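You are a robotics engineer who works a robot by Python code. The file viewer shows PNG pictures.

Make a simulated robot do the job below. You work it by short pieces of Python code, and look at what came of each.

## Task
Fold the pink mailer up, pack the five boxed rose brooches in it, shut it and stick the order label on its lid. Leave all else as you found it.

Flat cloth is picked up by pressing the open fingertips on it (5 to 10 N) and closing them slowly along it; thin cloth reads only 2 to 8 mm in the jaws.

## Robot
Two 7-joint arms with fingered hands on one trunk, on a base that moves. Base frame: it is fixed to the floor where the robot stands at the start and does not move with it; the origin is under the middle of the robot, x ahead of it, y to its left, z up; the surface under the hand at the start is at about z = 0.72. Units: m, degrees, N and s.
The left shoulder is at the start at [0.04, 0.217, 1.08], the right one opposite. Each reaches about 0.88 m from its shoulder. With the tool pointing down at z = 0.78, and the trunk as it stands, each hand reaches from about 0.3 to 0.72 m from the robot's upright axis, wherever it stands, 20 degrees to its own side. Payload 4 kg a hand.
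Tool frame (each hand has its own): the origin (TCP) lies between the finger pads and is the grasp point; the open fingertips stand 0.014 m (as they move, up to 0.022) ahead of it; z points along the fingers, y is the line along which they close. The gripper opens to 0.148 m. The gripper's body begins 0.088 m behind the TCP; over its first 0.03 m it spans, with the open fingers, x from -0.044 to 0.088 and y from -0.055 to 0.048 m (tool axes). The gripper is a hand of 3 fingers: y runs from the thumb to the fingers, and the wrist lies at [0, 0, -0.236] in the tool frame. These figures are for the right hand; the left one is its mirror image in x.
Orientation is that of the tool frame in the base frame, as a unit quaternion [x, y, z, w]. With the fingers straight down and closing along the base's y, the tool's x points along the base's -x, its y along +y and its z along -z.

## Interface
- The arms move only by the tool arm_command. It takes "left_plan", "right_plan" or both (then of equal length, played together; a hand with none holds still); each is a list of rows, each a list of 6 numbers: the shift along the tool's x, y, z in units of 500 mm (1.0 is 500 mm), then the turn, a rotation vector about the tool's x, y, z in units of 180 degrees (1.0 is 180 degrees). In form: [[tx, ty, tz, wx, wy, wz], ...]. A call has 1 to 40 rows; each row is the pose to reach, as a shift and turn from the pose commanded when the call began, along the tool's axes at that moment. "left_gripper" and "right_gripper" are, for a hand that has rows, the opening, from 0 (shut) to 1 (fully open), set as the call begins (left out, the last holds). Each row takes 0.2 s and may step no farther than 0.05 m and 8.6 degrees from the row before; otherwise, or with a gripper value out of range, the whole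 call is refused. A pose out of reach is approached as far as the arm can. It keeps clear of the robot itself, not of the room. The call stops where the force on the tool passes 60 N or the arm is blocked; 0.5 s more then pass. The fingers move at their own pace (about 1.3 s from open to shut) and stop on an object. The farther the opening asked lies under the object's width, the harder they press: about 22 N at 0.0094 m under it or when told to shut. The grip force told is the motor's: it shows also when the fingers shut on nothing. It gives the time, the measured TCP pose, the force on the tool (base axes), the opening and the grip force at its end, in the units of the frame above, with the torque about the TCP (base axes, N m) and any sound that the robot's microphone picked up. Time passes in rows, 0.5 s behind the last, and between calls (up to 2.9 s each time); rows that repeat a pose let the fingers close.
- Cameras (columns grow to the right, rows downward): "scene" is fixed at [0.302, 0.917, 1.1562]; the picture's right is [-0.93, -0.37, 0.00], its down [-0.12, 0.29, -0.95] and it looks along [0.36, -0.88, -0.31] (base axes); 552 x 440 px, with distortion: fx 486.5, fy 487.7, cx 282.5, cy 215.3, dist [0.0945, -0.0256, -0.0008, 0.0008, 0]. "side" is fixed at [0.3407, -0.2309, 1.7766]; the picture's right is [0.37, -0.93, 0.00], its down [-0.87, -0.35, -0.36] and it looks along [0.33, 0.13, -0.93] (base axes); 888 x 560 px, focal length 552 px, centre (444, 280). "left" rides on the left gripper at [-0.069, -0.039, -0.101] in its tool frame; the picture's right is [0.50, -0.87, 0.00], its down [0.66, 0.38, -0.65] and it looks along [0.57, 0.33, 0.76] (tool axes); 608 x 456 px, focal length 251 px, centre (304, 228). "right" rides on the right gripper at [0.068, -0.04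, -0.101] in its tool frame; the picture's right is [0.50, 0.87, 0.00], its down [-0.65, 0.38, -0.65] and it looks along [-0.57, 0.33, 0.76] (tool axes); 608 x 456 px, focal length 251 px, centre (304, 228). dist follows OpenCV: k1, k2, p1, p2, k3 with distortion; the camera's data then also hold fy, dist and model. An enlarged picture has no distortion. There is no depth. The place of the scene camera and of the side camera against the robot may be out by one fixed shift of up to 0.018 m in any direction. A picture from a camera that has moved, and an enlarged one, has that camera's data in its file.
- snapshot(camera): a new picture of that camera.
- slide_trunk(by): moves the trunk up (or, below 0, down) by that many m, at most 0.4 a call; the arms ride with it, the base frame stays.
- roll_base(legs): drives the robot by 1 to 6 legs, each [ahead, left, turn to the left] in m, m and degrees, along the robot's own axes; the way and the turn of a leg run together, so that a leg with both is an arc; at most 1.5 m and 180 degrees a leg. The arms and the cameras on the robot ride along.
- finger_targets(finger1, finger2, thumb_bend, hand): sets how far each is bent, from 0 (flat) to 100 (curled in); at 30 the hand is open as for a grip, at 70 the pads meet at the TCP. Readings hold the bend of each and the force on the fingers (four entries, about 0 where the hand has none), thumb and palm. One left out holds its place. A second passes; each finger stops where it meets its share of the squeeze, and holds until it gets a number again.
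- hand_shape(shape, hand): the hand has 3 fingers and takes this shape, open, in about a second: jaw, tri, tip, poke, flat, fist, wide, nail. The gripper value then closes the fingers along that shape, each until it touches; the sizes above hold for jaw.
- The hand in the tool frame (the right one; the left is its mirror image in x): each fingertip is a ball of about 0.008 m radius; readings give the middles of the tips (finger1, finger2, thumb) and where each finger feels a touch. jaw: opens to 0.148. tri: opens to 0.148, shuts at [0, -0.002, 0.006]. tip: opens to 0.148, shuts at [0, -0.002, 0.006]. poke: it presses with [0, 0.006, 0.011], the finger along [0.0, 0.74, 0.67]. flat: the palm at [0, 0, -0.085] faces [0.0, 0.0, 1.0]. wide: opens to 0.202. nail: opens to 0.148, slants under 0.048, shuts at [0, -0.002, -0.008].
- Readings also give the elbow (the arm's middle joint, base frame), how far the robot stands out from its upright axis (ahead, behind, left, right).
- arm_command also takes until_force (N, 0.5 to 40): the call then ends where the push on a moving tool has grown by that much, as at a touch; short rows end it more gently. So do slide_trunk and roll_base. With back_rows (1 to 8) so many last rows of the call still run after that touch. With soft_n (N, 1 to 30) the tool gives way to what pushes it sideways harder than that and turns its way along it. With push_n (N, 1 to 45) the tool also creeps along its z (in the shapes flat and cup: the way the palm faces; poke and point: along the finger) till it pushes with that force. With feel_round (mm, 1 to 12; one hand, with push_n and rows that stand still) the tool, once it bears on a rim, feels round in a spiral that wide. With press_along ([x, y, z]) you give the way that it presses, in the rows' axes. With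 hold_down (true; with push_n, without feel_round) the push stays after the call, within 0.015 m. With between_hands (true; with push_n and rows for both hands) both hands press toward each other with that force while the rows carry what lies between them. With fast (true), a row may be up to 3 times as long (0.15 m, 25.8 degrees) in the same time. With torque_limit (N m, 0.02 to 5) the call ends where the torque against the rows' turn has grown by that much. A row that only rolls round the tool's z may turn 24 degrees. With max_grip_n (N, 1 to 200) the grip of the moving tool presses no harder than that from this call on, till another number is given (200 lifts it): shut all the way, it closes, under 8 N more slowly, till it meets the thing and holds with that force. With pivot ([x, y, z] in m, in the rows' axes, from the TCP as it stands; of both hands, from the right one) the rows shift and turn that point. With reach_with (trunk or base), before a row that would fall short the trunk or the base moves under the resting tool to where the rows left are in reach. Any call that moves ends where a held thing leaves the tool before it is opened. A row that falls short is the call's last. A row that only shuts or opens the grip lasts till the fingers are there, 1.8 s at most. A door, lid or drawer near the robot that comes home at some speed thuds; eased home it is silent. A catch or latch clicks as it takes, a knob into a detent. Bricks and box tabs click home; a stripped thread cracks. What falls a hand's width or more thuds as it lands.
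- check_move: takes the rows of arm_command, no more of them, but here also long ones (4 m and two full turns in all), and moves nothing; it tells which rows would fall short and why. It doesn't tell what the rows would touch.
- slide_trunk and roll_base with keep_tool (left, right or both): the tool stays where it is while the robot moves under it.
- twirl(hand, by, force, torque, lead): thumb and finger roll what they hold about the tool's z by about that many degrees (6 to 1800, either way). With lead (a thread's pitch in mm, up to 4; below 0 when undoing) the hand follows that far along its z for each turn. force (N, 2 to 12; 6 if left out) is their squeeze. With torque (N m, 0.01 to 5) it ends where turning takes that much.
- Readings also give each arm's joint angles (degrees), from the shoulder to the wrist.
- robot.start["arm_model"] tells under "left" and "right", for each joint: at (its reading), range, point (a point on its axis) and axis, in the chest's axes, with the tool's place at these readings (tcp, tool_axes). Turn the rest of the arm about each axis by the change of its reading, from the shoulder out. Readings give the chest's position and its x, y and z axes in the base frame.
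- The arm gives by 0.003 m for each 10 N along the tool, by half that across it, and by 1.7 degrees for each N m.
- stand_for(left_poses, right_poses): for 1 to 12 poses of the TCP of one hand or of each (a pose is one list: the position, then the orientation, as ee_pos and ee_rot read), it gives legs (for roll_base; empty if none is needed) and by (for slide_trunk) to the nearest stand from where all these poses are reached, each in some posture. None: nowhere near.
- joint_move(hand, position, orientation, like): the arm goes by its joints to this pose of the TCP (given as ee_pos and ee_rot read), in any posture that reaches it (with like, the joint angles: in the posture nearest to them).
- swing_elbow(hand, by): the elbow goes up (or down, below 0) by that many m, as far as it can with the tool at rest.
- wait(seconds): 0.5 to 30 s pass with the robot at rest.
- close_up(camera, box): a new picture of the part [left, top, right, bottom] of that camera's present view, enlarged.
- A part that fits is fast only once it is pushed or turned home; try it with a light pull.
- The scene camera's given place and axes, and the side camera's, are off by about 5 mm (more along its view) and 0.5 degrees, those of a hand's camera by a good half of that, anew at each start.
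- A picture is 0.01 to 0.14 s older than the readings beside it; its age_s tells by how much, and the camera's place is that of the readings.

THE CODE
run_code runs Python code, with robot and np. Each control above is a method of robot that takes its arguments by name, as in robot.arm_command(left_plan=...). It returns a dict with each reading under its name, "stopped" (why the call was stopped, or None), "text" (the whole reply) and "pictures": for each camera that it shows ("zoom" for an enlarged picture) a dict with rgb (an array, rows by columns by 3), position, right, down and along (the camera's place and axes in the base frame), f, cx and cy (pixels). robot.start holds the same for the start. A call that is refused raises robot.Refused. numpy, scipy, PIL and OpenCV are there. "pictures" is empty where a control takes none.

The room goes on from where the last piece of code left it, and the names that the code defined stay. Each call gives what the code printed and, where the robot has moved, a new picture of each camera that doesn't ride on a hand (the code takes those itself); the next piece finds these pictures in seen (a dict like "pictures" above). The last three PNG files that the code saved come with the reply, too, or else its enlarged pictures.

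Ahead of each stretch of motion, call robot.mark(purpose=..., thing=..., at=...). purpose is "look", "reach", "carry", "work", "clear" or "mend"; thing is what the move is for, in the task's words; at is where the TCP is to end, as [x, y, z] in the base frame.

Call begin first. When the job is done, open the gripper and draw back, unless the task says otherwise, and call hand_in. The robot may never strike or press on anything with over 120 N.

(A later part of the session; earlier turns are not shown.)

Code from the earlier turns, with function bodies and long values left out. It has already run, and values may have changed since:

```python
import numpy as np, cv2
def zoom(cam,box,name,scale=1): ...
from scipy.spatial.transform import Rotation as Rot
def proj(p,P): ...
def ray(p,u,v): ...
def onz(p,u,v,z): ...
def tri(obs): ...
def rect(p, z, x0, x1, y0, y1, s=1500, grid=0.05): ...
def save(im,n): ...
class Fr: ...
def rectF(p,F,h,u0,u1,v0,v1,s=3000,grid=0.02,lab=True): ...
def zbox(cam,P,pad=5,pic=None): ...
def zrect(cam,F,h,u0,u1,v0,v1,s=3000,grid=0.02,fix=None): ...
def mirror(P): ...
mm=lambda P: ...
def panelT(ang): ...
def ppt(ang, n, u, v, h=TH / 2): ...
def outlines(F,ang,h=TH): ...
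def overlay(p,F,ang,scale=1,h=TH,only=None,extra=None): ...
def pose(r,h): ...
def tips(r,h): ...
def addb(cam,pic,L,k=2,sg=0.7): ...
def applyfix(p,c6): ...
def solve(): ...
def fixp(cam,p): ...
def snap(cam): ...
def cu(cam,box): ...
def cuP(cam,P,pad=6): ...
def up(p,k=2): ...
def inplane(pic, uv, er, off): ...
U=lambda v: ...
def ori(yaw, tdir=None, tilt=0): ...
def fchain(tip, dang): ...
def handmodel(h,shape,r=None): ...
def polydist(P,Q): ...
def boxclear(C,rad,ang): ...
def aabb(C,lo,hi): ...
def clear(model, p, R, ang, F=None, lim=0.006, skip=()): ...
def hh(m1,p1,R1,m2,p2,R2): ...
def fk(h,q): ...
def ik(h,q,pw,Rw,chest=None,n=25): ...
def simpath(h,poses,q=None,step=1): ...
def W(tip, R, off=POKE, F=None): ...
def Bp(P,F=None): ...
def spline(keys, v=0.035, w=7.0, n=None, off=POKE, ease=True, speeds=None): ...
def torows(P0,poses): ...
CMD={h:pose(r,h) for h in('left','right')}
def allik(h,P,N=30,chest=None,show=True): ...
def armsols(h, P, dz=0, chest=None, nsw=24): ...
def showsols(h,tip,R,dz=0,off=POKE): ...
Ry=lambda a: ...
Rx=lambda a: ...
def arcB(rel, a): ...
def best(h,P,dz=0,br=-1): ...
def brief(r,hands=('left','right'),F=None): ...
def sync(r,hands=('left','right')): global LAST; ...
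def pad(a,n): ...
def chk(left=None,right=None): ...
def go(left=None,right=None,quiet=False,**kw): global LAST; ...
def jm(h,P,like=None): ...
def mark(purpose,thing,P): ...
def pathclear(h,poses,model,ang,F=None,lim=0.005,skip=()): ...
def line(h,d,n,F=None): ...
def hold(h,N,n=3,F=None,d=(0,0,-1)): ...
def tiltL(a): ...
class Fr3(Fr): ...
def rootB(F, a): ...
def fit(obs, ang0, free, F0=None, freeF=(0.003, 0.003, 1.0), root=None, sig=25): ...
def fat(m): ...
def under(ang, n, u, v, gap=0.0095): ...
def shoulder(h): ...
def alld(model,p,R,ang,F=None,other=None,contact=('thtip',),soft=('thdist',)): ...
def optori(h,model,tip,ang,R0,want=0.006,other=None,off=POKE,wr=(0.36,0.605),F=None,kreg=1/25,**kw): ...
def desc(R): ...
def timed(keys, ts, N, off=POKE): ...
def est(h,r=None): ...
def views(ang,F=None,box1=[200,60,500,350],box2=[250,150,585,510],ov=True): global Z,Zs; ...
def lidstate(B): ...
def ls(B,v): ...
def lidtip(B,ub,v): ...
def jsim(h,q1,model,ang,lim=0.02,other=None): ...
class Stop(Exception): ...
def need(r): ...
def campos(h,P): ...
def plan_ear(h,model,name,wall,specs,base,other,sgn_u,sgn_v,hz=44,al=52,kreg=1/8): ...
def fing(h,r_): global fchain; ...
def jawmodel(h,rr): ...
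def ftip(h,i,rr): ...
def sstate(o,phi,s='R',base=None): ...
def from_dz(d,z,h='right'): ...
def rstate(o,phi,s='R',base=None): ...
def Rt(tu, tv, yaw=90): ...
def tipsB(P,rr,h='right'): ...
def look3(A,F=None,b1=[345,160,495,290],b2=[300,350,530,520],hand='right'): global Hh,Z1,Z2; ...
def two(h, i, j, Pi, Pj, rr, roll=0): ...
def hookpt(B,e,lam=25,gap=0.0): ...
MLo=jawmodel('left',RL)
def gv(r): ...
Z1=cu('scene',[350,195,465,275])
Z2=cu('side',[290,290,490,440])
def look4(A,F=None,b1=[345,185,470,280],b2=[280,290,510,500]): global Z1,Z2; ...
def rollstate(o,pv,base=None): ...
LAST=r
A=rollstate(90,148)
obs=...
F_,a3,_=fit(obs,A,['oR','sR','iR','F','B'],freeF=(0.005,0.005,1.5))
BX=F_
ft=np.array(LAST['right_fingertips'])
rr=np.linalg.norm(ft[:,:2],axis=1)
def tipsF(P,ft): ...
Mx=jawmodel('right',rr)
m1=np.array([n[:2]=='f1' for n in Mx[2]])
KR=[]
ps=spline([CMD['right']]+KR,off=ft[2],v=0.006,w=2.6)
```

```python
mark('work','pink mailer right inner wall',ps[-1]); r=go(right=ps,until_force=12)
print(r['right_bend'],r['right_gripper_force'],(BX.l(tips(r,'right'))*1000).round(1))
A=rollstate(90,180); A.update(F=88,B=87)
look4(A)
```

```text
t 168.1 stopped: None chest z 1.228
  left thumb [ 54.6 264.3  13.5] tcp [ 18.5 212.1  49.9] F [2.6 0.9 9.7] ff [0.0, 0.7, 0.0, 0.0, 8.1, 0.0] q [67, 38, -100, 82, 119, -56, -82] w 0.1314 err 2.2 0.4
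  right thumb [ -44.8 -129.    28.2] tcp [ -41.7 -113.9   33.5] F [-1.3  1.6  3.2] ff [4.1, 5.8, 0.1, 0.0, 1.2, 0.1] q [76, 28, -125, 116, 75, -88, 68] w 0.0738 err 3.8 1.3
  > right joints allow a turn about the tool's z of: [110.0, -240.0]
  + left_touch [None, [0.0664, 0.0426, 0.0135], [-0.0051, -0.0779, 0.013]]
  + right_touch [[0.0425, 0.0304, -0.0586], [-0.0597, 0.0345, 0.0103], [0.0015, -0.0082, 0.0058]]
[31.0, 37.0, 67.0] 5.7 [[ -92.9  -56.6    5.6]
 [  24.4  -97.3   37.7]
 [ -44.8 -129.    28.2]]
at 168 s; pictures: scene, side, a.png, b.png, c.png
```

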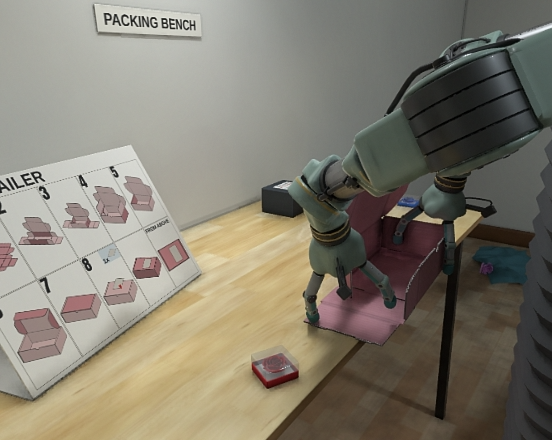

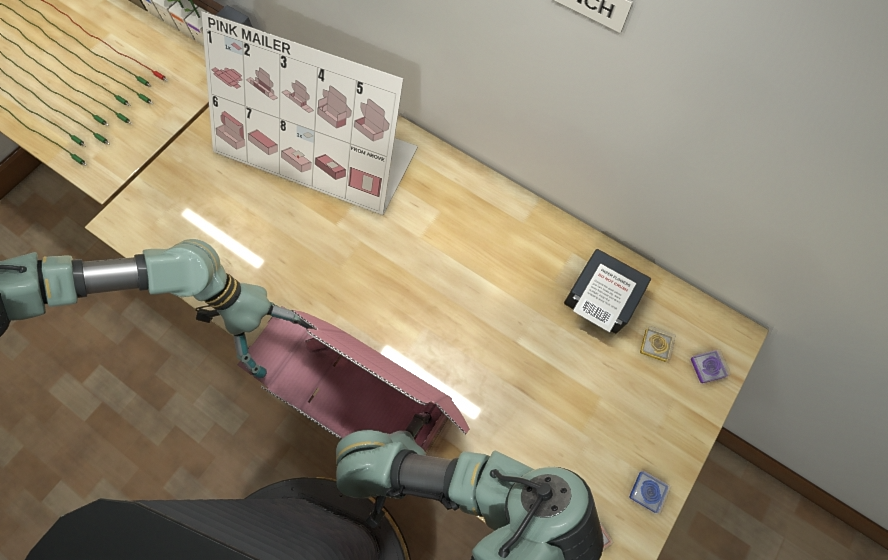

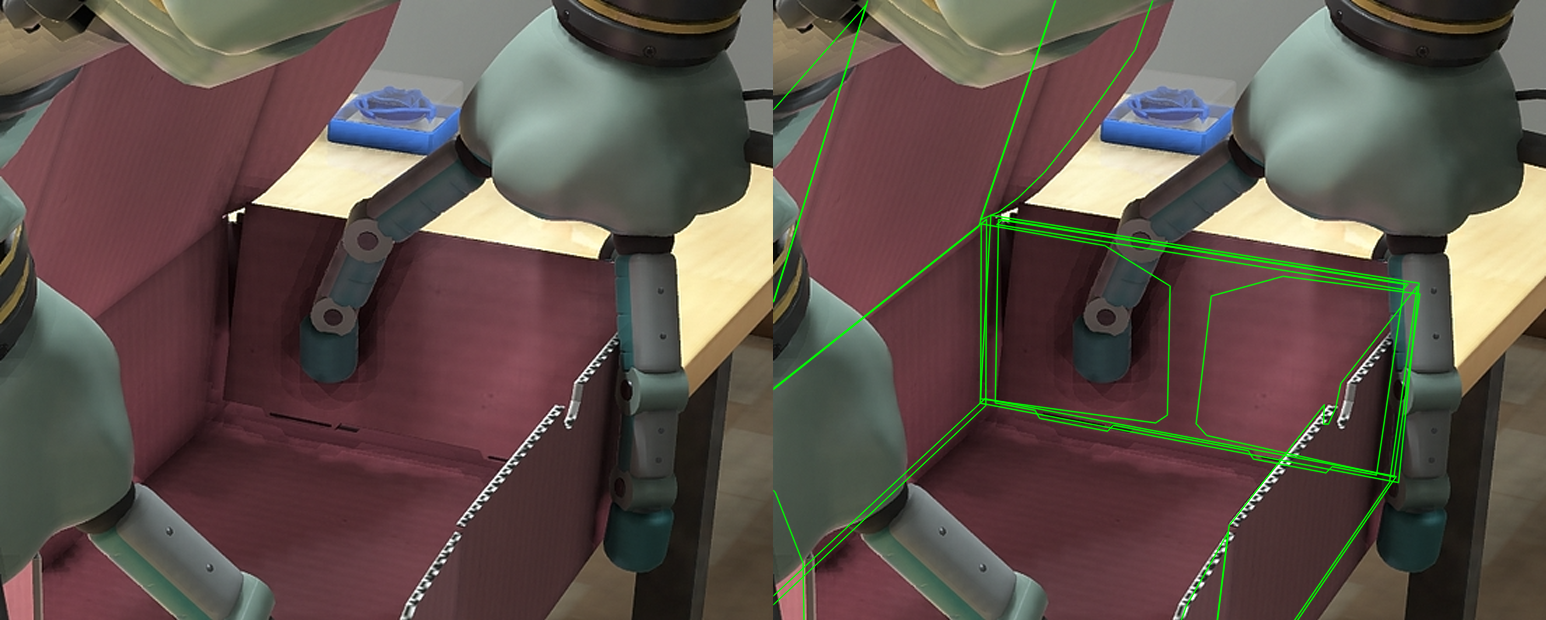

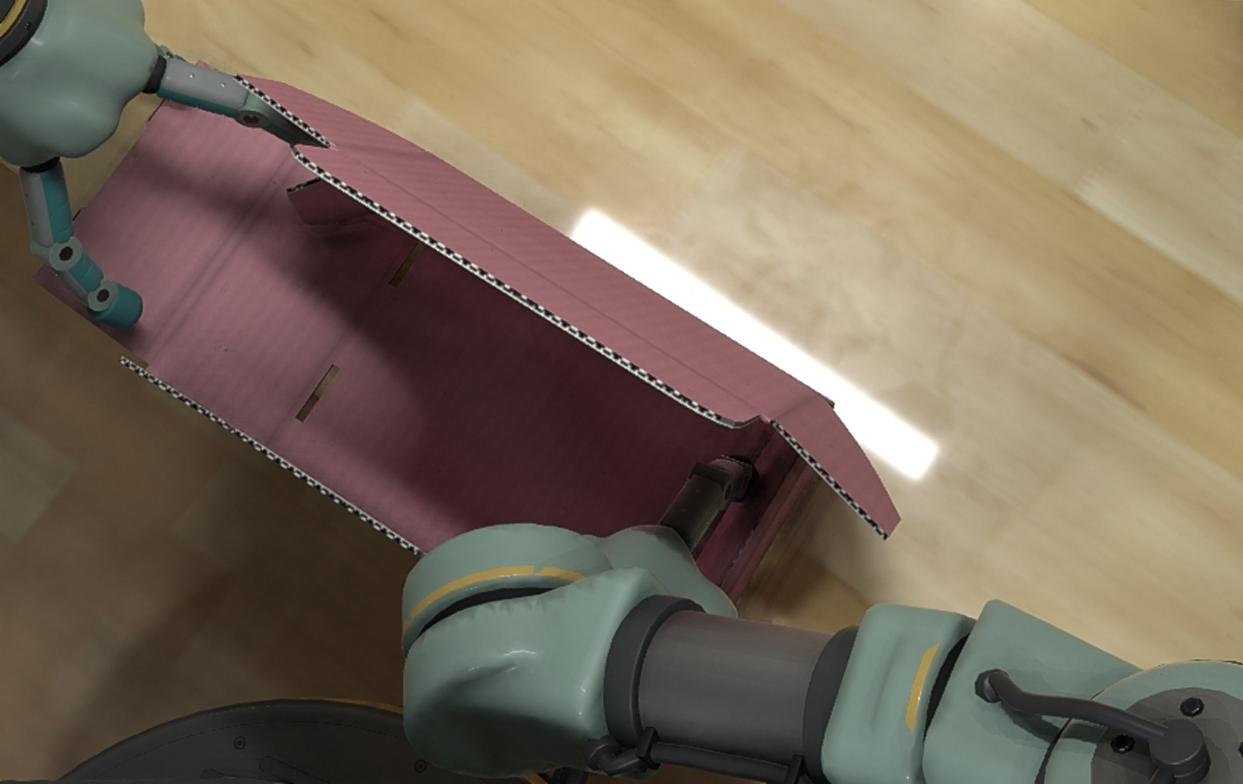

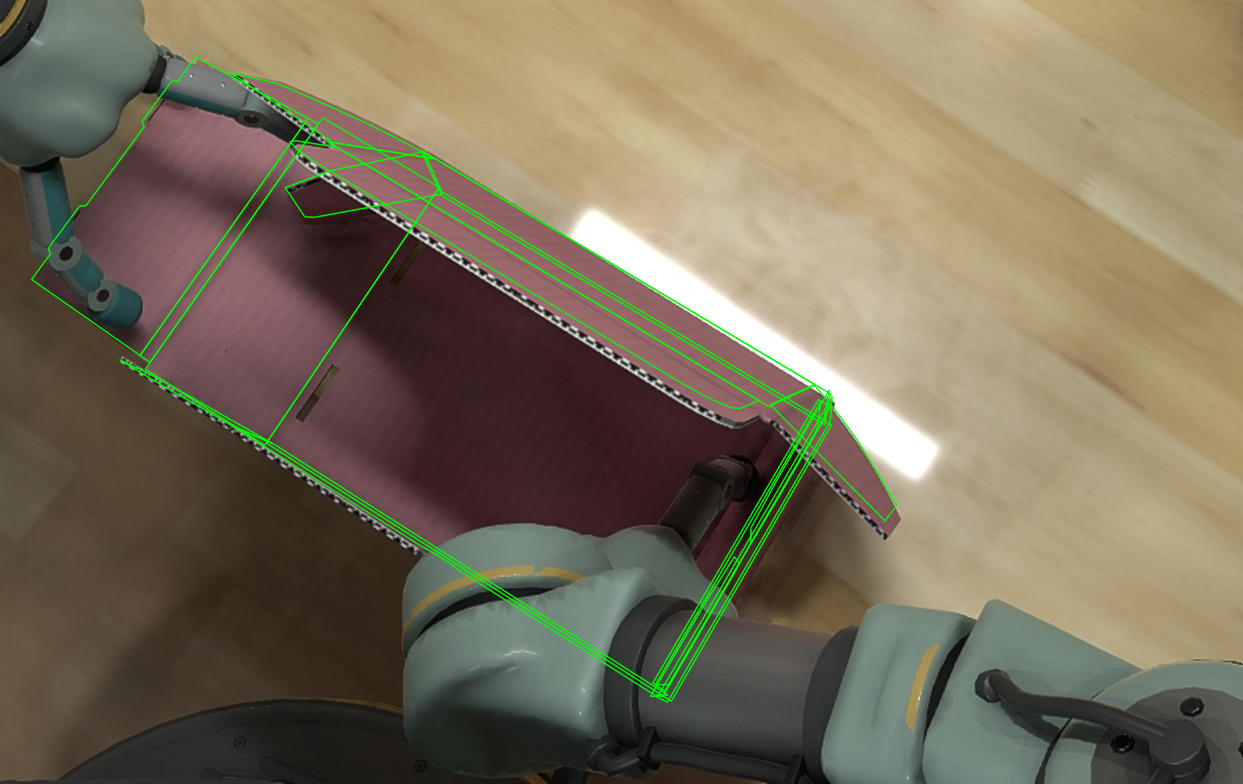

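```python
def bright(im,g=0.6): return (255*(im/255.)**g).astype(np.uint8)
Z3=cu('scene',[378,236,432,262]); Z4=cu('left',[120,225,260,310]); Z5=cu('side',[385,385,465,450]); Hh=snap('right')
save(bright(up(Z3,2)),'a.png'); save(np.hstack([bright(up(Z4,1.4)),up(Hh,1.4)]),'b.png'); save(bright(up(Z5,1.4)),'c.png')
```

```text
at 168 s; pictures: a.png, b.png, c.png
```

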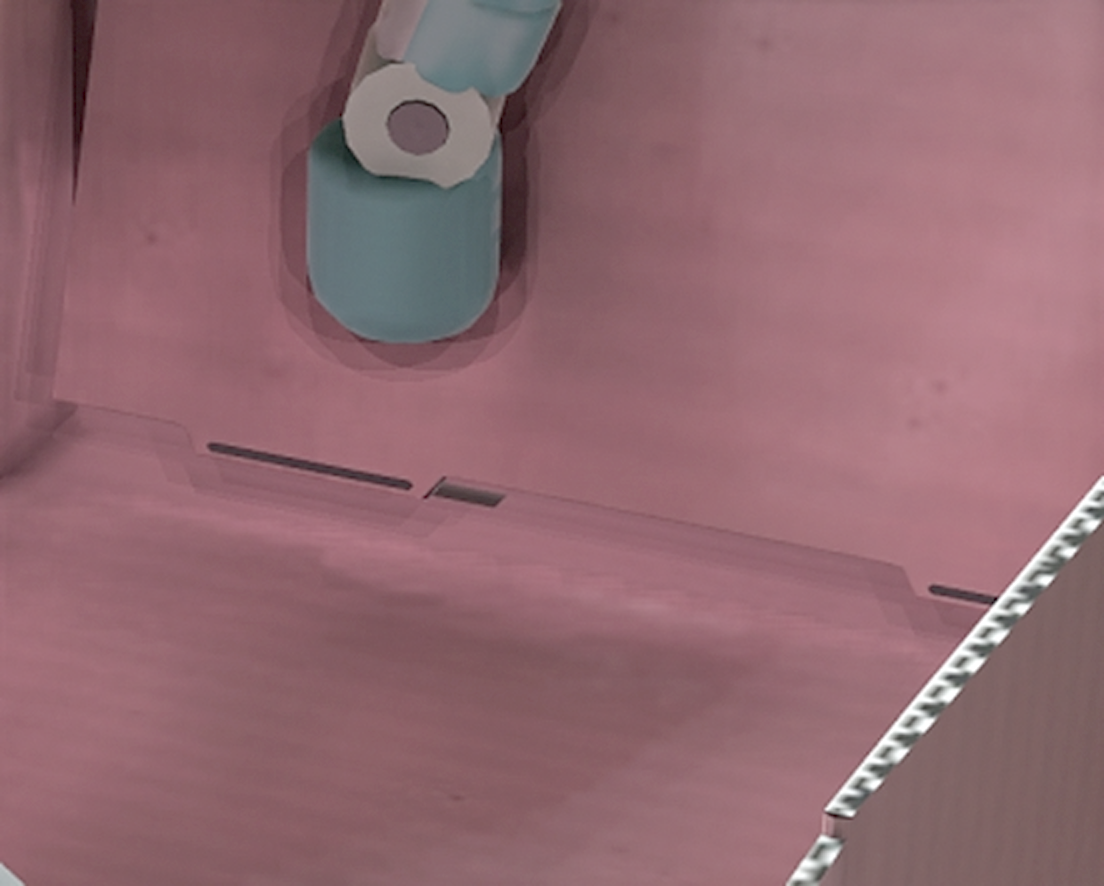

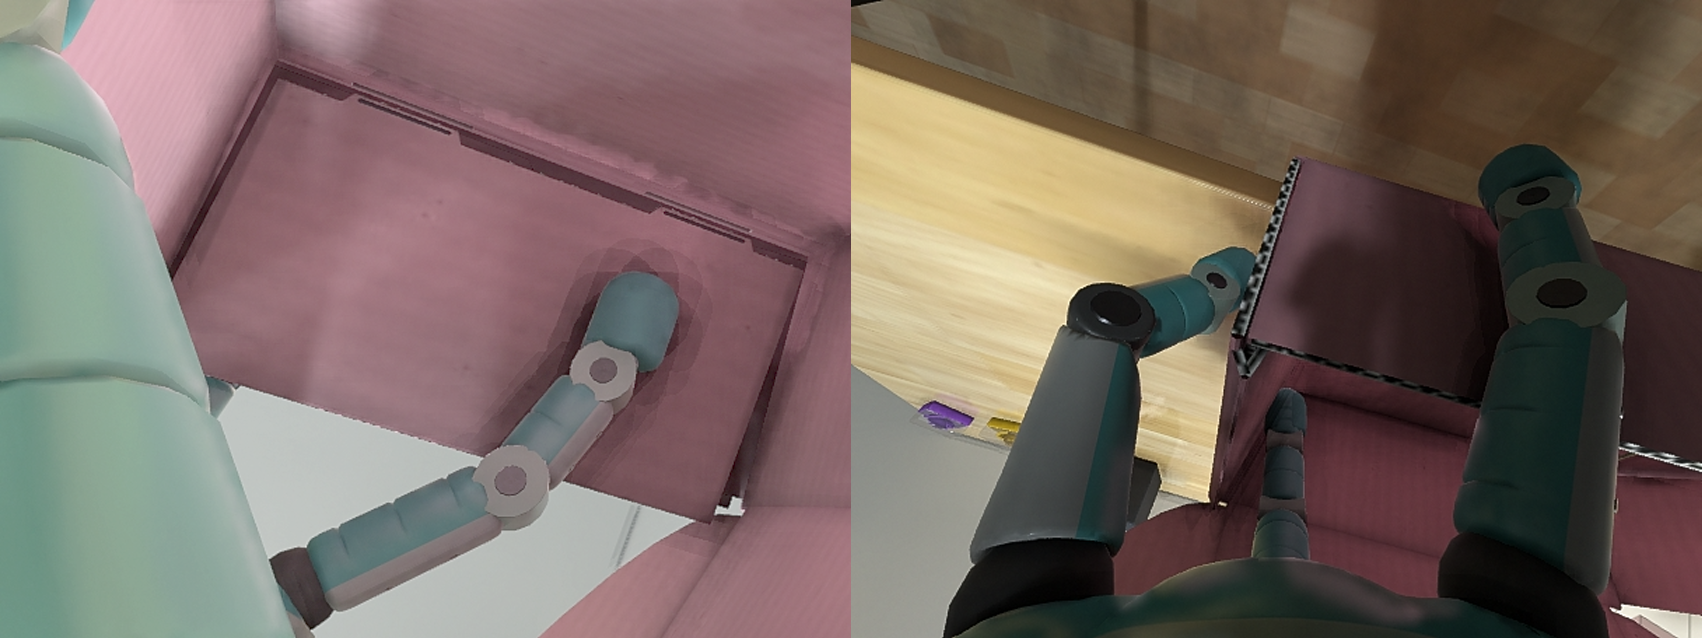

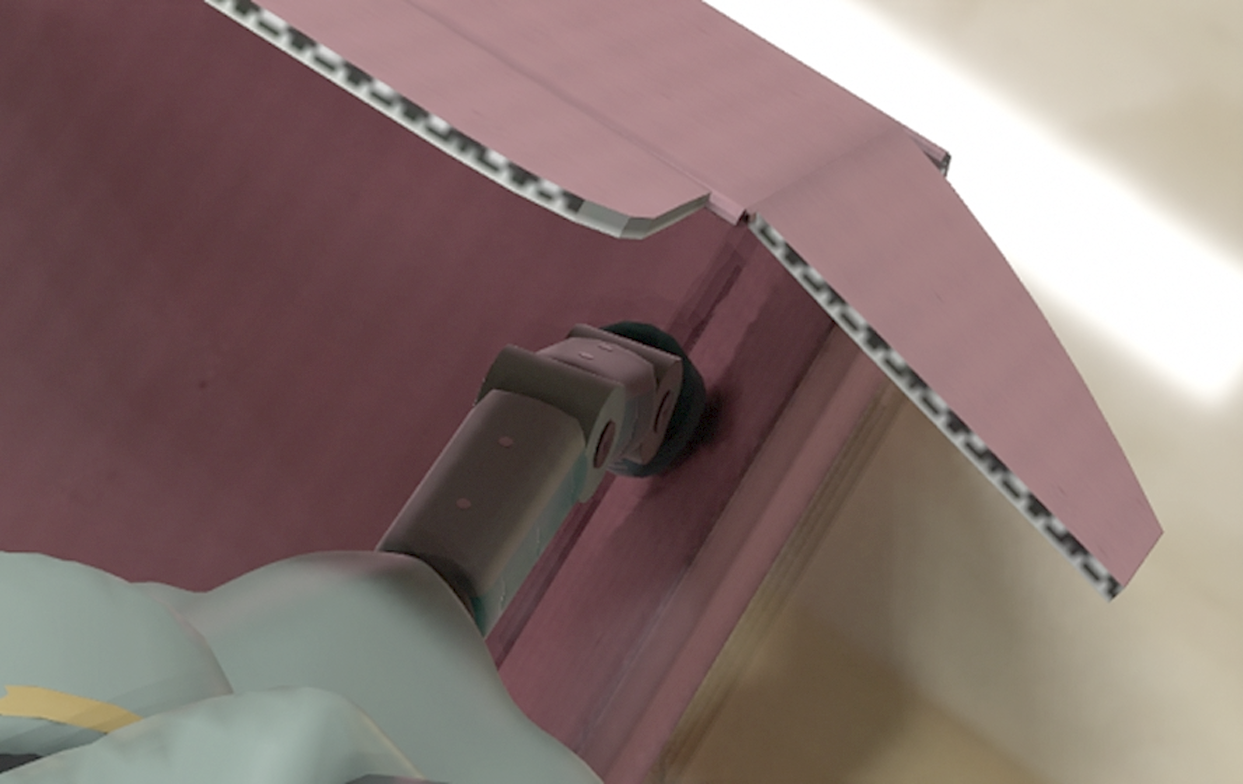

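```python
obs=[(Z2,1.4,'base',40,113.5,3,408,261),(Z2,1.4,'base',-40,113.5,3,317.5,393),(Z1,1.4,'F',-150.6,10.5,1.5,558,406),(Z2,1.4,'F',-150.6,10.5,1.5,414,550),
(Z1,1.4,'iR',70.5,-273.8,0,223,400),(Z1,1.4,'iR',73.4,-201.5,0,246,204),(Z1,1.4,'B',150,-117,1.5,224,214),(Z2,1.4,'B',150,-117,0,833,403),(Z3,2,'base',25,-115.5,3,503,493),(Z3,2,'iR',70.5,-273.8,0,53,399),(Z3,2,'iR',25,-273.8,0,443,478)]
a0=dict(A); a0.update(sR=42,iR=125)
F_,a3,_=fit(obs,a0,['oR','sR','iR','F','B'],freeF=(0.005,0.005,1.5),sig=10)
BX=F_; ANG1=dict(a3); CMD['right']=est('right'); CMD['left']=est('left')
ft=np.array(LAST['right_fingertips']); rr=np.linalg.norm(ft[:,:2],axis=1); print(ft,rr)
print(tipsF(CMD['right'],ft),desc(Bp(CMD['right'])[1]),(BX.l(tips(LAST,'right'))*1000).round(1))
Mx=jawmodel('right',rr); m1=np.array([n[:2]=='f1' for n in Mx[2]])
KR=[]
for yaw,tu,tv,hth,vth,pv in((64,10,-12,28,-127,175),(58,9,-14,26,-126,180),(57,8,-14,17,-126,180)):
    a=rollstate(90,pv); a['F']=89; q=np.array([-45,vth,hth],float); R=Rt(tu,tv,yaw)
    for it in range(3):
        P=W(q,R,ft[2]); p,_R=Bp(P); C=Mx[0]@R.T+p; q[0]+=boxclear(C,Mx[1],a)['F'][m1].min()*1000-0.5
    KR.append(P); print(tipsF(P,ft),clear(Mx,*Bp(P),a,lim=0.004),best('right',P,0,-1),np.linalg.norm(campos('right',P)[:2]).round(3))
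```

```text
shift [-4.6 -1.3  0. ] turn -0.91 {'B': 86.0, 'lid': 18.0, 'fR': 17.5, 'F': 90.7, 'eFR': 90.0, 'eBR': 90.0, 'eFL': -2.5, 'eBL': 42.0, 'oR': 88.9, 'sR': 39.8, 'iR': 123.7} res mm [0.4, -0.3, -0.3, -0.2, 0.4, 0.0, 1.4, 0.2, -0.3, -0.2, 0.1, 0.6, 0.6, 2.0, -0.1, -1.0, 0.0, 0.6, -0.1, 0.0, 0.4, -0.2]
[[ 0.0714  0.0392  0.0074]
 [-0.0568  0.0373  0.0065]
 [-0.0004 -0.0147  0.007 ]] [0.08145305 0.06795241 0.01470544]
[[-87.1, -57.0, 4.6], [30.8, -95.8, 36.7], [-37.9, -128.6, 27.2]] [72, -38, 15] [[ -87.4  -56.7    5.6]
 [  30.5  -95.5   37.7]
 [ -38.2 -128.3   28.2]]
[[-91.2, -49.6, 4.0], [20.3, -104.0, 36.6], [-52.4, -127.0, 28.0]] {'F:f1tip': 2.6, 'F:f1dist': 2.7, 'F:f1prox': 0.5, 'eBR:f2dist': -0.7, 'eBR:f2tip': -1.7, 'eBR:f2mid': 3.5, 'eFR:thdist': -0.0, 'eFR:thtip': -1.4, 'oR:thdist': -3.0, 'oR:f2tip': 1.3, 'oR:f2dist': 2.3, 'oR:thtip': -4.4, 'oR:thmid': 2.1, 'iR:f2dist': -7.1, 'iR:f2tip': -8.6, 'iR:f2mid': -1.6} ([65, 31, -109, 115, 81, -105, 74], 29) 0.305
[[-90.4, -45.4, 0.4], [14.5, -110.7, 34.7], [-60.1, -126.0, 26.0]] {'base:f1tip': 3.3, 'F:f1tip': 1.8, 'F:f1dist': 1.9, 'F:f1prox': 0.5, 'F:f1mid': 3.4, 'eBR:f2dist': -7.1, 'eBR:f2tip': -8.3, 'eBR:f2mid': -2.3, 'eFR:thmid': 2.8, 'eFR:thdist': -1.4, 'eFR:thtip': -2.4, 'oR:thdist': -4.4, 'oR:f2tip': -5.3, 'oR:f2dist': -4.1, 'oR:thtip': -5.4, 'oR:thmid': -0.2, 'oR:f2mid': 0.7, 'sR:f2mid': 0.1, 'iR:thdist': 2.1, 'iR:f2tip': -9.5, 'iR:f2dist': -9.5, 'iR:thtip': 1.1, 'iR:f2mid': -5.8} ([65, 29, -110, 114, 84, -107, 81], 30) 0.297
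[[-92.7, -44.8, -8.0], [11.4, -112.1, 24.8], [-63.7, -126.0, 17.0]] {'F:f1prox': 0.5, 'F:thdist': 3.2, 'eBR:f2dist': -8.5, 'eBR:f2tip': -9.5, 'eBR:f2mid': -3.6, 'eFR:thmid': 2.7, 'eFR:thdist': -1.4, 'eFR:thtip': -2.4, 'oR:thdist': -4.4, 'oR:f2tip': -6.8, 'oR:f2dist': -5.5, 'oR:thtip': -5.4, 'oR:thmid': -0.3, 'oR:f2mid': -0.7, 'sR:f2prox': 1.4, 'sR:f2mid': 1.2, 'iR:f2prox': 0.2, 'iR:thdist': 2.1, 'iR:f2tip': -8.7, 'iR:f2dist': -9.5, 'iR:thtip': 1.1, 'iR:f2mid': -7.2} ([64, 29, -110, 113, 83, -105, 81], 31) 0.295
at 168 s; pictures: none, as the robot has not moved
```

```python
ps=spline([CMD['right']]+KR[:2],off=ft[2],v=0.006,w=2.6); n1=len(ps); ps+=spline(KR[1:],off=ft[2],n=4,ease=False)
print(n1,len(ps)); mark('work','pink mailer right inner wall',ps[-1]); r=go(right=ps)
print(r['right_bend'],r['right_gripper_force'],(BX.l(tips(r,'right'))*1000).round(1))
def tabsR():
    global Z3,Z4,Hh
    Z3=cu('scene',[372,215,450,265]); Z4=cu('left',[120,225,260,330]); Hh=cu('right',[220,100,440,300])
    save(bright(up(Z3,2)),'a.png'); save(np.hstack([bright(up(Z4,1.4)),bright(up(Hh,1.4))]),'b.png')
tabsR()
```

```text
8 12
t 171.2 stopped: None chest z 1.2262
  left thumb [ 54.8 267.8  15.1] tcp [ 18.8 213.6  50.5] F [ 2.3 -1.7  8.3] ff [0.0, 1.0, 0.1, 0.1, 8.3, 0.1] q [67, 38, -100, 81, 119, -56, -82] w 0.1316 err 3.4 0.3
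  right thumb [ -64.9 -125.1   21.9] tcp [ -57.1 -109.8   26.7] F [-4.5 -0.8 16.7] ff [8.9, 10.8, 0.0, 0.0, 8.1, 0.0] q [75, 24, -125, 115, 80, -92, 85] w 0.0762 err 5.4 1.5
  > right joints allow a turn about the tool's z of: [90.0, -260.0]
  + left_touch [None, [0.0659, 0.0429, 0.0143], [-0.0053, -0.0805, 0.0132]]
  + right_touch [[0.0396, 0.0284, -0.0665], [-0.0611, 0.0416, 0.0103], [0.0035, -0.0104, 0.0057]]
[30.0, 36.0, 67.0] 13.7 [[ -94.5  -41.4   -1. ]
 [  15.1 -102.7   30.4]
 [ -64.9 -125.1   21.9]]
at 172 s; pictures: scene, side, a.png, b.png
```

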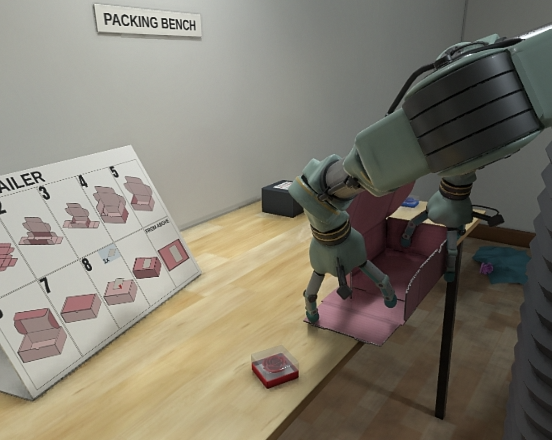

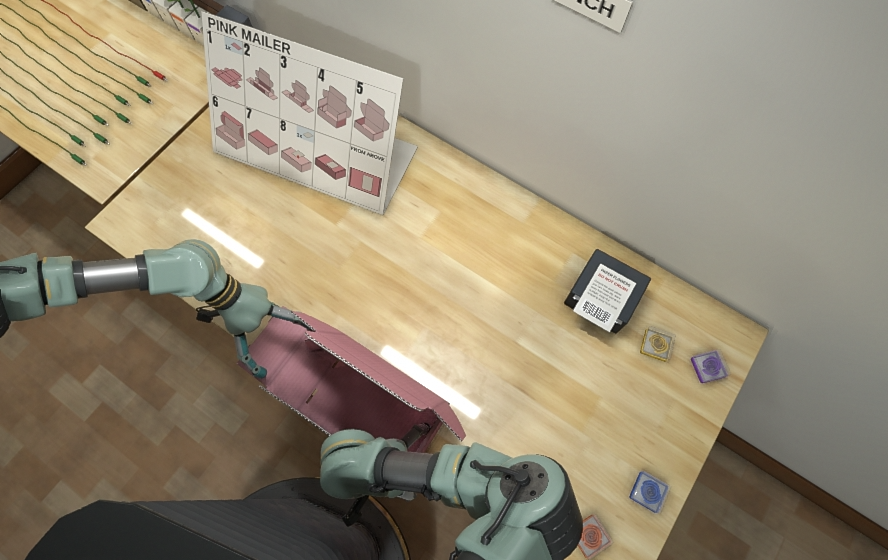

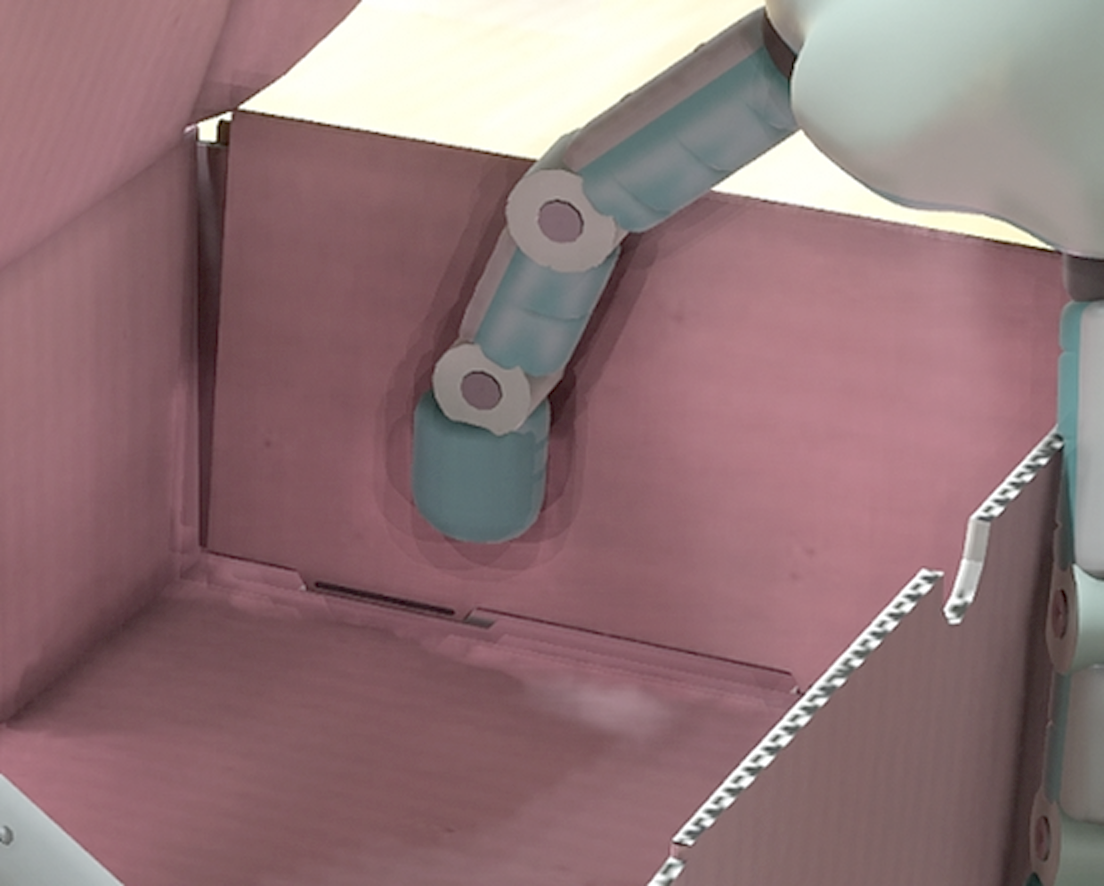

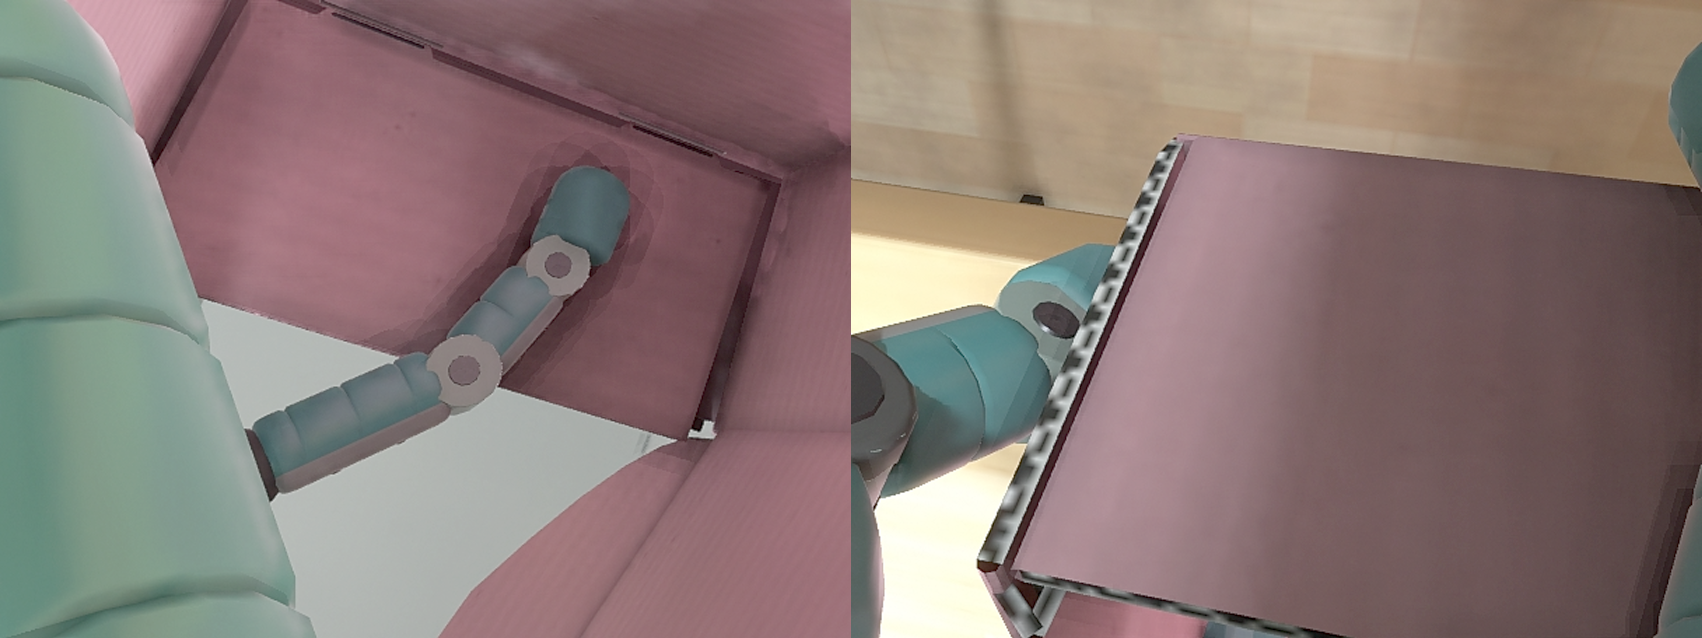

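```python
r2=0.071; r3=0.0135; FT=np.array([ftip('right',0,0.082),ftip('right',1,r2),ftip('right',2,r3)]); Mx=jawmodel('right',[0.082,r2,r3])
def pair(ft,i,j,Pi,vj,hj,a=0.0,sg=1):
    # tip i at Pi, tip j at (.., vj, hj) on the sg side in u; a = the wrist's lean toward +u (sine)
    d=np.linalg.norm(ft[j]-ft[i])*1000; dv=vj-Pi[1]; dh=hj-Pi[2]; E=np.array([sg*np.sqrt(d*d-dv*dv-dh*dh),dv,dh])/d
    e=U(ft[j]-ft[i]); zt=np.array([0,0,1.]); Mt=np.stack([e,zt,np.cross(e,zt)],1)
    z0=np.array([0,0,-1.]); z0=U(z0-E*(z0@E)); z=Rot.from_rotvec(E*np.radians(a)).apply(z0)
    return W(Pi,np.stack([E,z,np.cross(E,z)],1)@Mt.T,ft[i])
def ballon(pv,d,s=None):
    a=rollstate(90,pv); s=s or np.interp(pv,[95,165],[30,45]); a['sR']=s; a['iR']=pv-s; a['F']=85; return under(a,'iR',0,-201.5-d,0.009),a
WK=[]
for pv,d,th,roll in((166,47,(-58,-131,30),10),(152,49,(-53,-135,46),10),(136,52,(-49,-134.5,64),6),(130,50,(-48,-130.5,67),4),(105,38,(-48,-130,68),2)):
    q,a=ballon(pv,d); P=pair(FT,2,1,np.array(th,float),q[1],q[2],roll); WK.append(P)
    print(pv,tipsF(P,FT),desc(Bp(P)[1]),clear(Mx,*Bp(P),a,lim=0.004),best('right',P,0,-1),np.linalg.norm(campos('right',P)[:2]).round(3))
for vj,hj,roll in((-95,96,0),(-116,96,0)):
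    q,a=ballon(95,10); P=pair(FT,2,1,np.array((-48,-130,68.)),vj,hj,roll); WK.append(P)
    print(tipsF(P,FT),desc(Bp(P)[1]),clear(Mx,*Bp(P),a,lim=0.004),best('right',P,0,-1),np.linalg.norm(campos('right',P)[:2]).round(3))
print(desc(Bp(est('right'))[1]),tipsF(est('right'),FT))
```

```text
166 [[-118.9, -66.6, 42.8], [10.8, -93.8, 38.0], [-58.0, -131.0, 30.0]] [80, 88, 12] {'eFR:thtip': 3.0, 'oR:thdist': 3.4, 'oR:thtip': 0.0, 'sR:f2mid': 2.9, 'iR:f2dist': -0.5, 'iR:f2tip': -0.5, 'iR:f2mid': 0.7} ([64, 47, -106, 117, 75, -67, 26], 27) 0.347
152 [[-125.0, -84.3, 61.9], [6.2, -83.4, 43.0], [-53.0, -135.0, 46.0]] [92, 143, 10] {'iR:f2dist': 1.2, 'iR:f2tip': -0.5} ([68, 44, -104, 111, 94, -76, 9], 33) 0.376
136 [[-130.1, -98.8, 76.4], [-2.6, -72.3, 51.5], [-49.0, -134.5, 64.0]] [104, -160, 11] {'tuck:wrist': -17.0, 'oR:thtip': 3.5, 'iR:f2dist': 3.1, 'iR:f2tip': -0.5} ([70, 38, -104, 109, 103, -91, 6], 35) 0.389
130 [[-127.5, -90.2, 75.6], [2.5, -71.0, 57.6], [-48.0, -130.5, 67.0]] [101, -161, 8] {'tuck:wrist': -6.0, 'eFR:thtip': 2.5, 'oR:thdist': 1.9, 'oR:thtip': -0.5, 'sR:thdist': 3.6, 'iR:f2dist': 3.5, 'iR:f2tip': -0.5} ([71, 39, -104, 111, 100, -90, 12], 33) 0.379
105 [[-123.3, -81.5, 67.1], [8.4, -77.1, 82.3], [-48.0, -130.0, 68.0]] [95, 54, 11] {'eFR:thtip': 2.0, 'oR:thdist': 2.3, 'oR:thtip': -1.0, 'sR:thdist': 3.6, 'sR:thtip': 3.3, 'iR:f2tip': -0.5} ([67, 47, -105, 124, 73, -78, 23], 20) 0.357
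[[-107.1, -63.2, 60.3], [16.6, -95.0, 96.0], [-48.0, -130.0, 68.0]] [80, 28, 21] {'eFR:thtip': 2.0, 'oR:thdist': 2.3, 'oR:thtip': -1.0, 'sR:thdist': 3.7, 'sR:thtip': 3.2} ([64, 48, -107, 131, 54, -83, 51], 13) 0.324
[[-84.3, -48.6, 60.3], [24.1, -116.0, 96.0], [-48.0, -130.0, 68.0]] [62, 11, 21] {'F:f1dist': -7.4, 'F:f1tip': -8.1, 'F:f1mid': -2.0, 'eFR:thtip': 2.0, 'oR:thdist': 1.6, 'oR:thtip': -1.0, 'sR:f2tip': 3.8, 'sR:thtip': 3.2, 'sR:thdist': 3.1, 'iR:f2tip': 2.9} ([64, 44, -108, 131, 59, -95, 75], 13) 0.304
[58, -56, 16] [[-91.8, -42.0, -6.7], [15.0, -112.7, 27.7], [-62.3, -123.0, 17.6]]
at 172 s; pictures: none, as the robot has not moved
```

```python
WK=[]
for pv,d,th,roll in((166,47,(-58,-131,29),-10),(152,49,(-54,-135,45),-9),(136,52,(-52,-134.5,63),-9),(130,50,(-52,-130.5,67),-8),(105,38,(-52,-130,68),-4)):
    q,a=ballon(pv,d); a['B']=89; P=pair(FT,2,1,np.array(th,float),q[1],q[2],roll); WK.append(P)
    print(pv,tipsF(P,FT),desc(Bp(P)[1]),clear(Mx,*Bp(P),a,lim=0.003),best('right',P,0,-1),np.linalg.norm(campos('right',P)[:2]).round(3))
for vj,hj,roll in((-95,96,0),(-116,96,1)):
    q,a=ballon(95,10); a['F']=88; a['B']=89; P=pair(FT,2,1,np.array((-52,-130,68.)),vj,hj,roll); WK.append(P)
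    print(tipsF(P,FT),desc(Bp(P)[1]),clear(Mx,*Bp(P),a,lim=0.003),best('right',P,0,-1),np.linalg.norm(campos('right',P)[:2]).round(3))
P0=pose(LAST,'right')
ps=spline([P0]+WK,off=FT[2],v=0.012,w=5); print(len(ps)); print(chk(right=ps))
```

```text
166 [[-116.0, -65.1, 11.5], [10.7, -93.8, 38.0], [-58.0, -131.0, 29.0]] [79, -29, 12] {'oR:thdist': 2.1, 'oR:thtip': 0.0, 'iR:f2dist': 1.1, 'iR:f2tip': -0.5} ([64, 36, -109, 120, 74, -98, 55], 24) 0.313
152 [[-126.9, -84.7, 32.0], [5.2, -83.4, 43.0], [-54.0, -135.0, 45.0]] [93, -58, 9] {'iR:f2dist': 2.3, 'iR:f2tip': -0.5} ([67, 36, -107, 118, 84, -98, 37], 26) 0.339
136 [[-134.7, -101.7, 52.7], [-5.4, -72.3, 51.5], [-52.0, -134.5, 63.0]] [105, -80, 12] {'iR:f2tip': -0.5} ([70, 33, -107, 116, 94, -103, 27], 28) 0.355
130 [[-132.4, -92.3, 57.6], [-1.5, -71.0, 57.6], [-52.0, -130.5, 67.0]] [102, -81, 11] {'eFR:thtip': 2.5, 'oR:thdist': 1.2, 'oR:thtip': -0.5, 'sR:thdist': 2.8, 'iR:f2tip': -0.5} ([70, 34, -107, 117, 94, -102, 29], 27) 0.352
105 [[-125.9, -80.5, 58.1], [4.4, -77.1, 82.3], [-52.0, -130.0, 68.0]] [94, 22, 11] {'eFR:thtip': 2.0, 'oR:thdist': 1.9, 'oR:thtip': -1.0, 'iR:f2tip': -0.5} ([67, 44, -106, 127, 71, -88, 34], 17) 0.342
[[-111.1, -63.2, 60.3], [12.6, -95.0, 96.0], [-52.0, -130.0, 68.0]] [80, 28, 21] {'eFR:thtip': 2.0, 'oR:thdist': 2.3, 'oR:thtip': -1.0} ([63, 48, -108, 132, 54, -84, 52], 12) 0.321
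[[-88.9, -48.7, 61.7], [20.1, -116.0, 96.0], [-52.0, -130.0, 68.0]] [63, 14, 21] {'F:f1dist': 0.4, 'F:f1tip': -0.5, 'eFR:thtip': 2.0, 'oR:thdist': 1.7, 'oR:thtip': -1.0, 'iR:f2tip': 2.9} ([63, 45, -108, 132, 58, -94, 74], 12) 0.302
24
every row is in reach
right fingertips at the last pose, as now bent (base frame): [[0.341, -0.102, 0.779], [0.439, -0.179, 0.814], [0.363, -0.19, 0.784]]
at 172 s; pictures: scene, side
```

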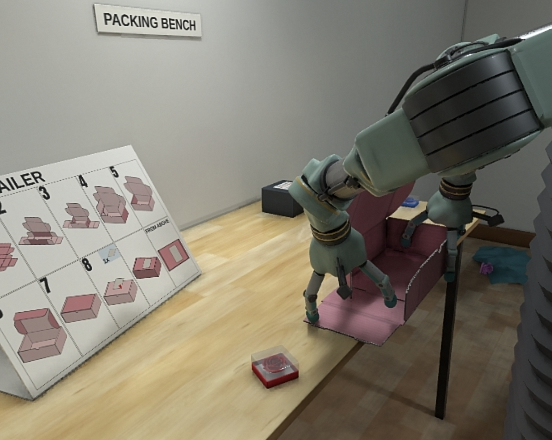

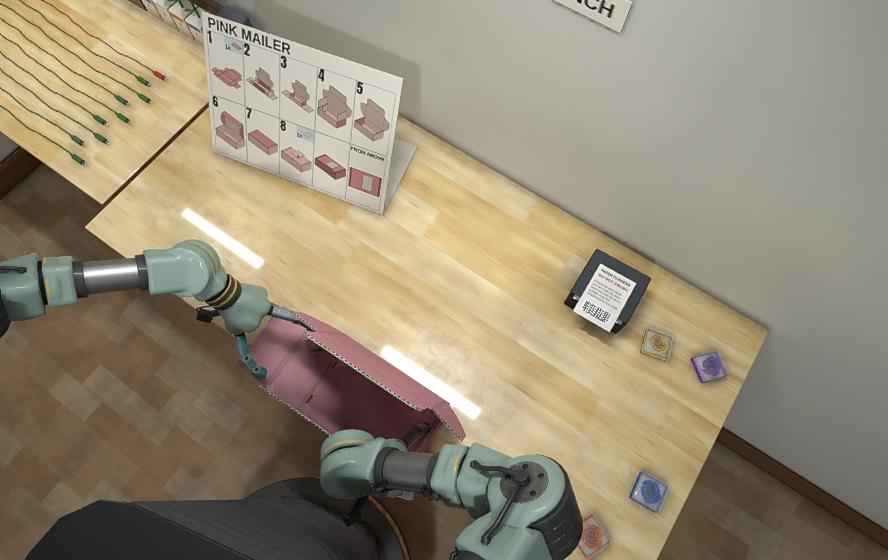

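```python
mark('work','pink mailer right inner wall',WK[0])
r=robot.finger_targets(finger2=36,hand='right'); LAST=r
ps=spline([CMD['right'],WK[0]],off=FT[2],v=0.012,w=5)
r=go(right=ps); print(r['right_bend'],(BX.l(tips(r,'right'))*1000).round(1))
q,A=ballon(166,47); A['B']=87; look4(A)
```

```text
t 174.8 stopped: stopped in row 7 (right hand): the held thing left the tool; the commanded pose is now the measured one chest z 1.2261
  left thumb [ 55.8 267.6  13.7] tcp [ 19.2 213.2  50.5] F [ 0.3 -1.2  3. ] ff [0.0, 0.4, 0.0, 0.0, 2.2, 0.0] q [67, 38, -100, 82, 118, -56, -82] w 0.1315 err 3.2 0.2
  right thumb [ -60.3 -132.2   26.5] tcp [ -57.9 -117.3   31.5] F [-0.8  1.5  0.4] ff [0.0, 1.4, 0.0, 0.0, 0.1, 0.1] q [75, 30, -125, 120, 72, -87, 64] w 0.0738 err 0.0 0.0
  > right joints allow a turn about the tool's z of: [110.0, -240.0]
  > stopped in row 7 (right hand): the held thing left the tool; the commanded pose is now the measured one
  + left_touch [None, [0.0632, 0.0435, 0.0121], [-0.0044, -0.0814, 0.013]]
  + right_touch [None, [-0.0646, 0.0403, 0.0059], None]
[30.0, 32.0, 67.0] [[-113.8  -63.2    8.8]
 [  14.4  -86.5   38.4]
 [ -60.3 -132.2   26.5]]
at 175 s; pictures: scene, side, a.png, b.png, c.png
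```

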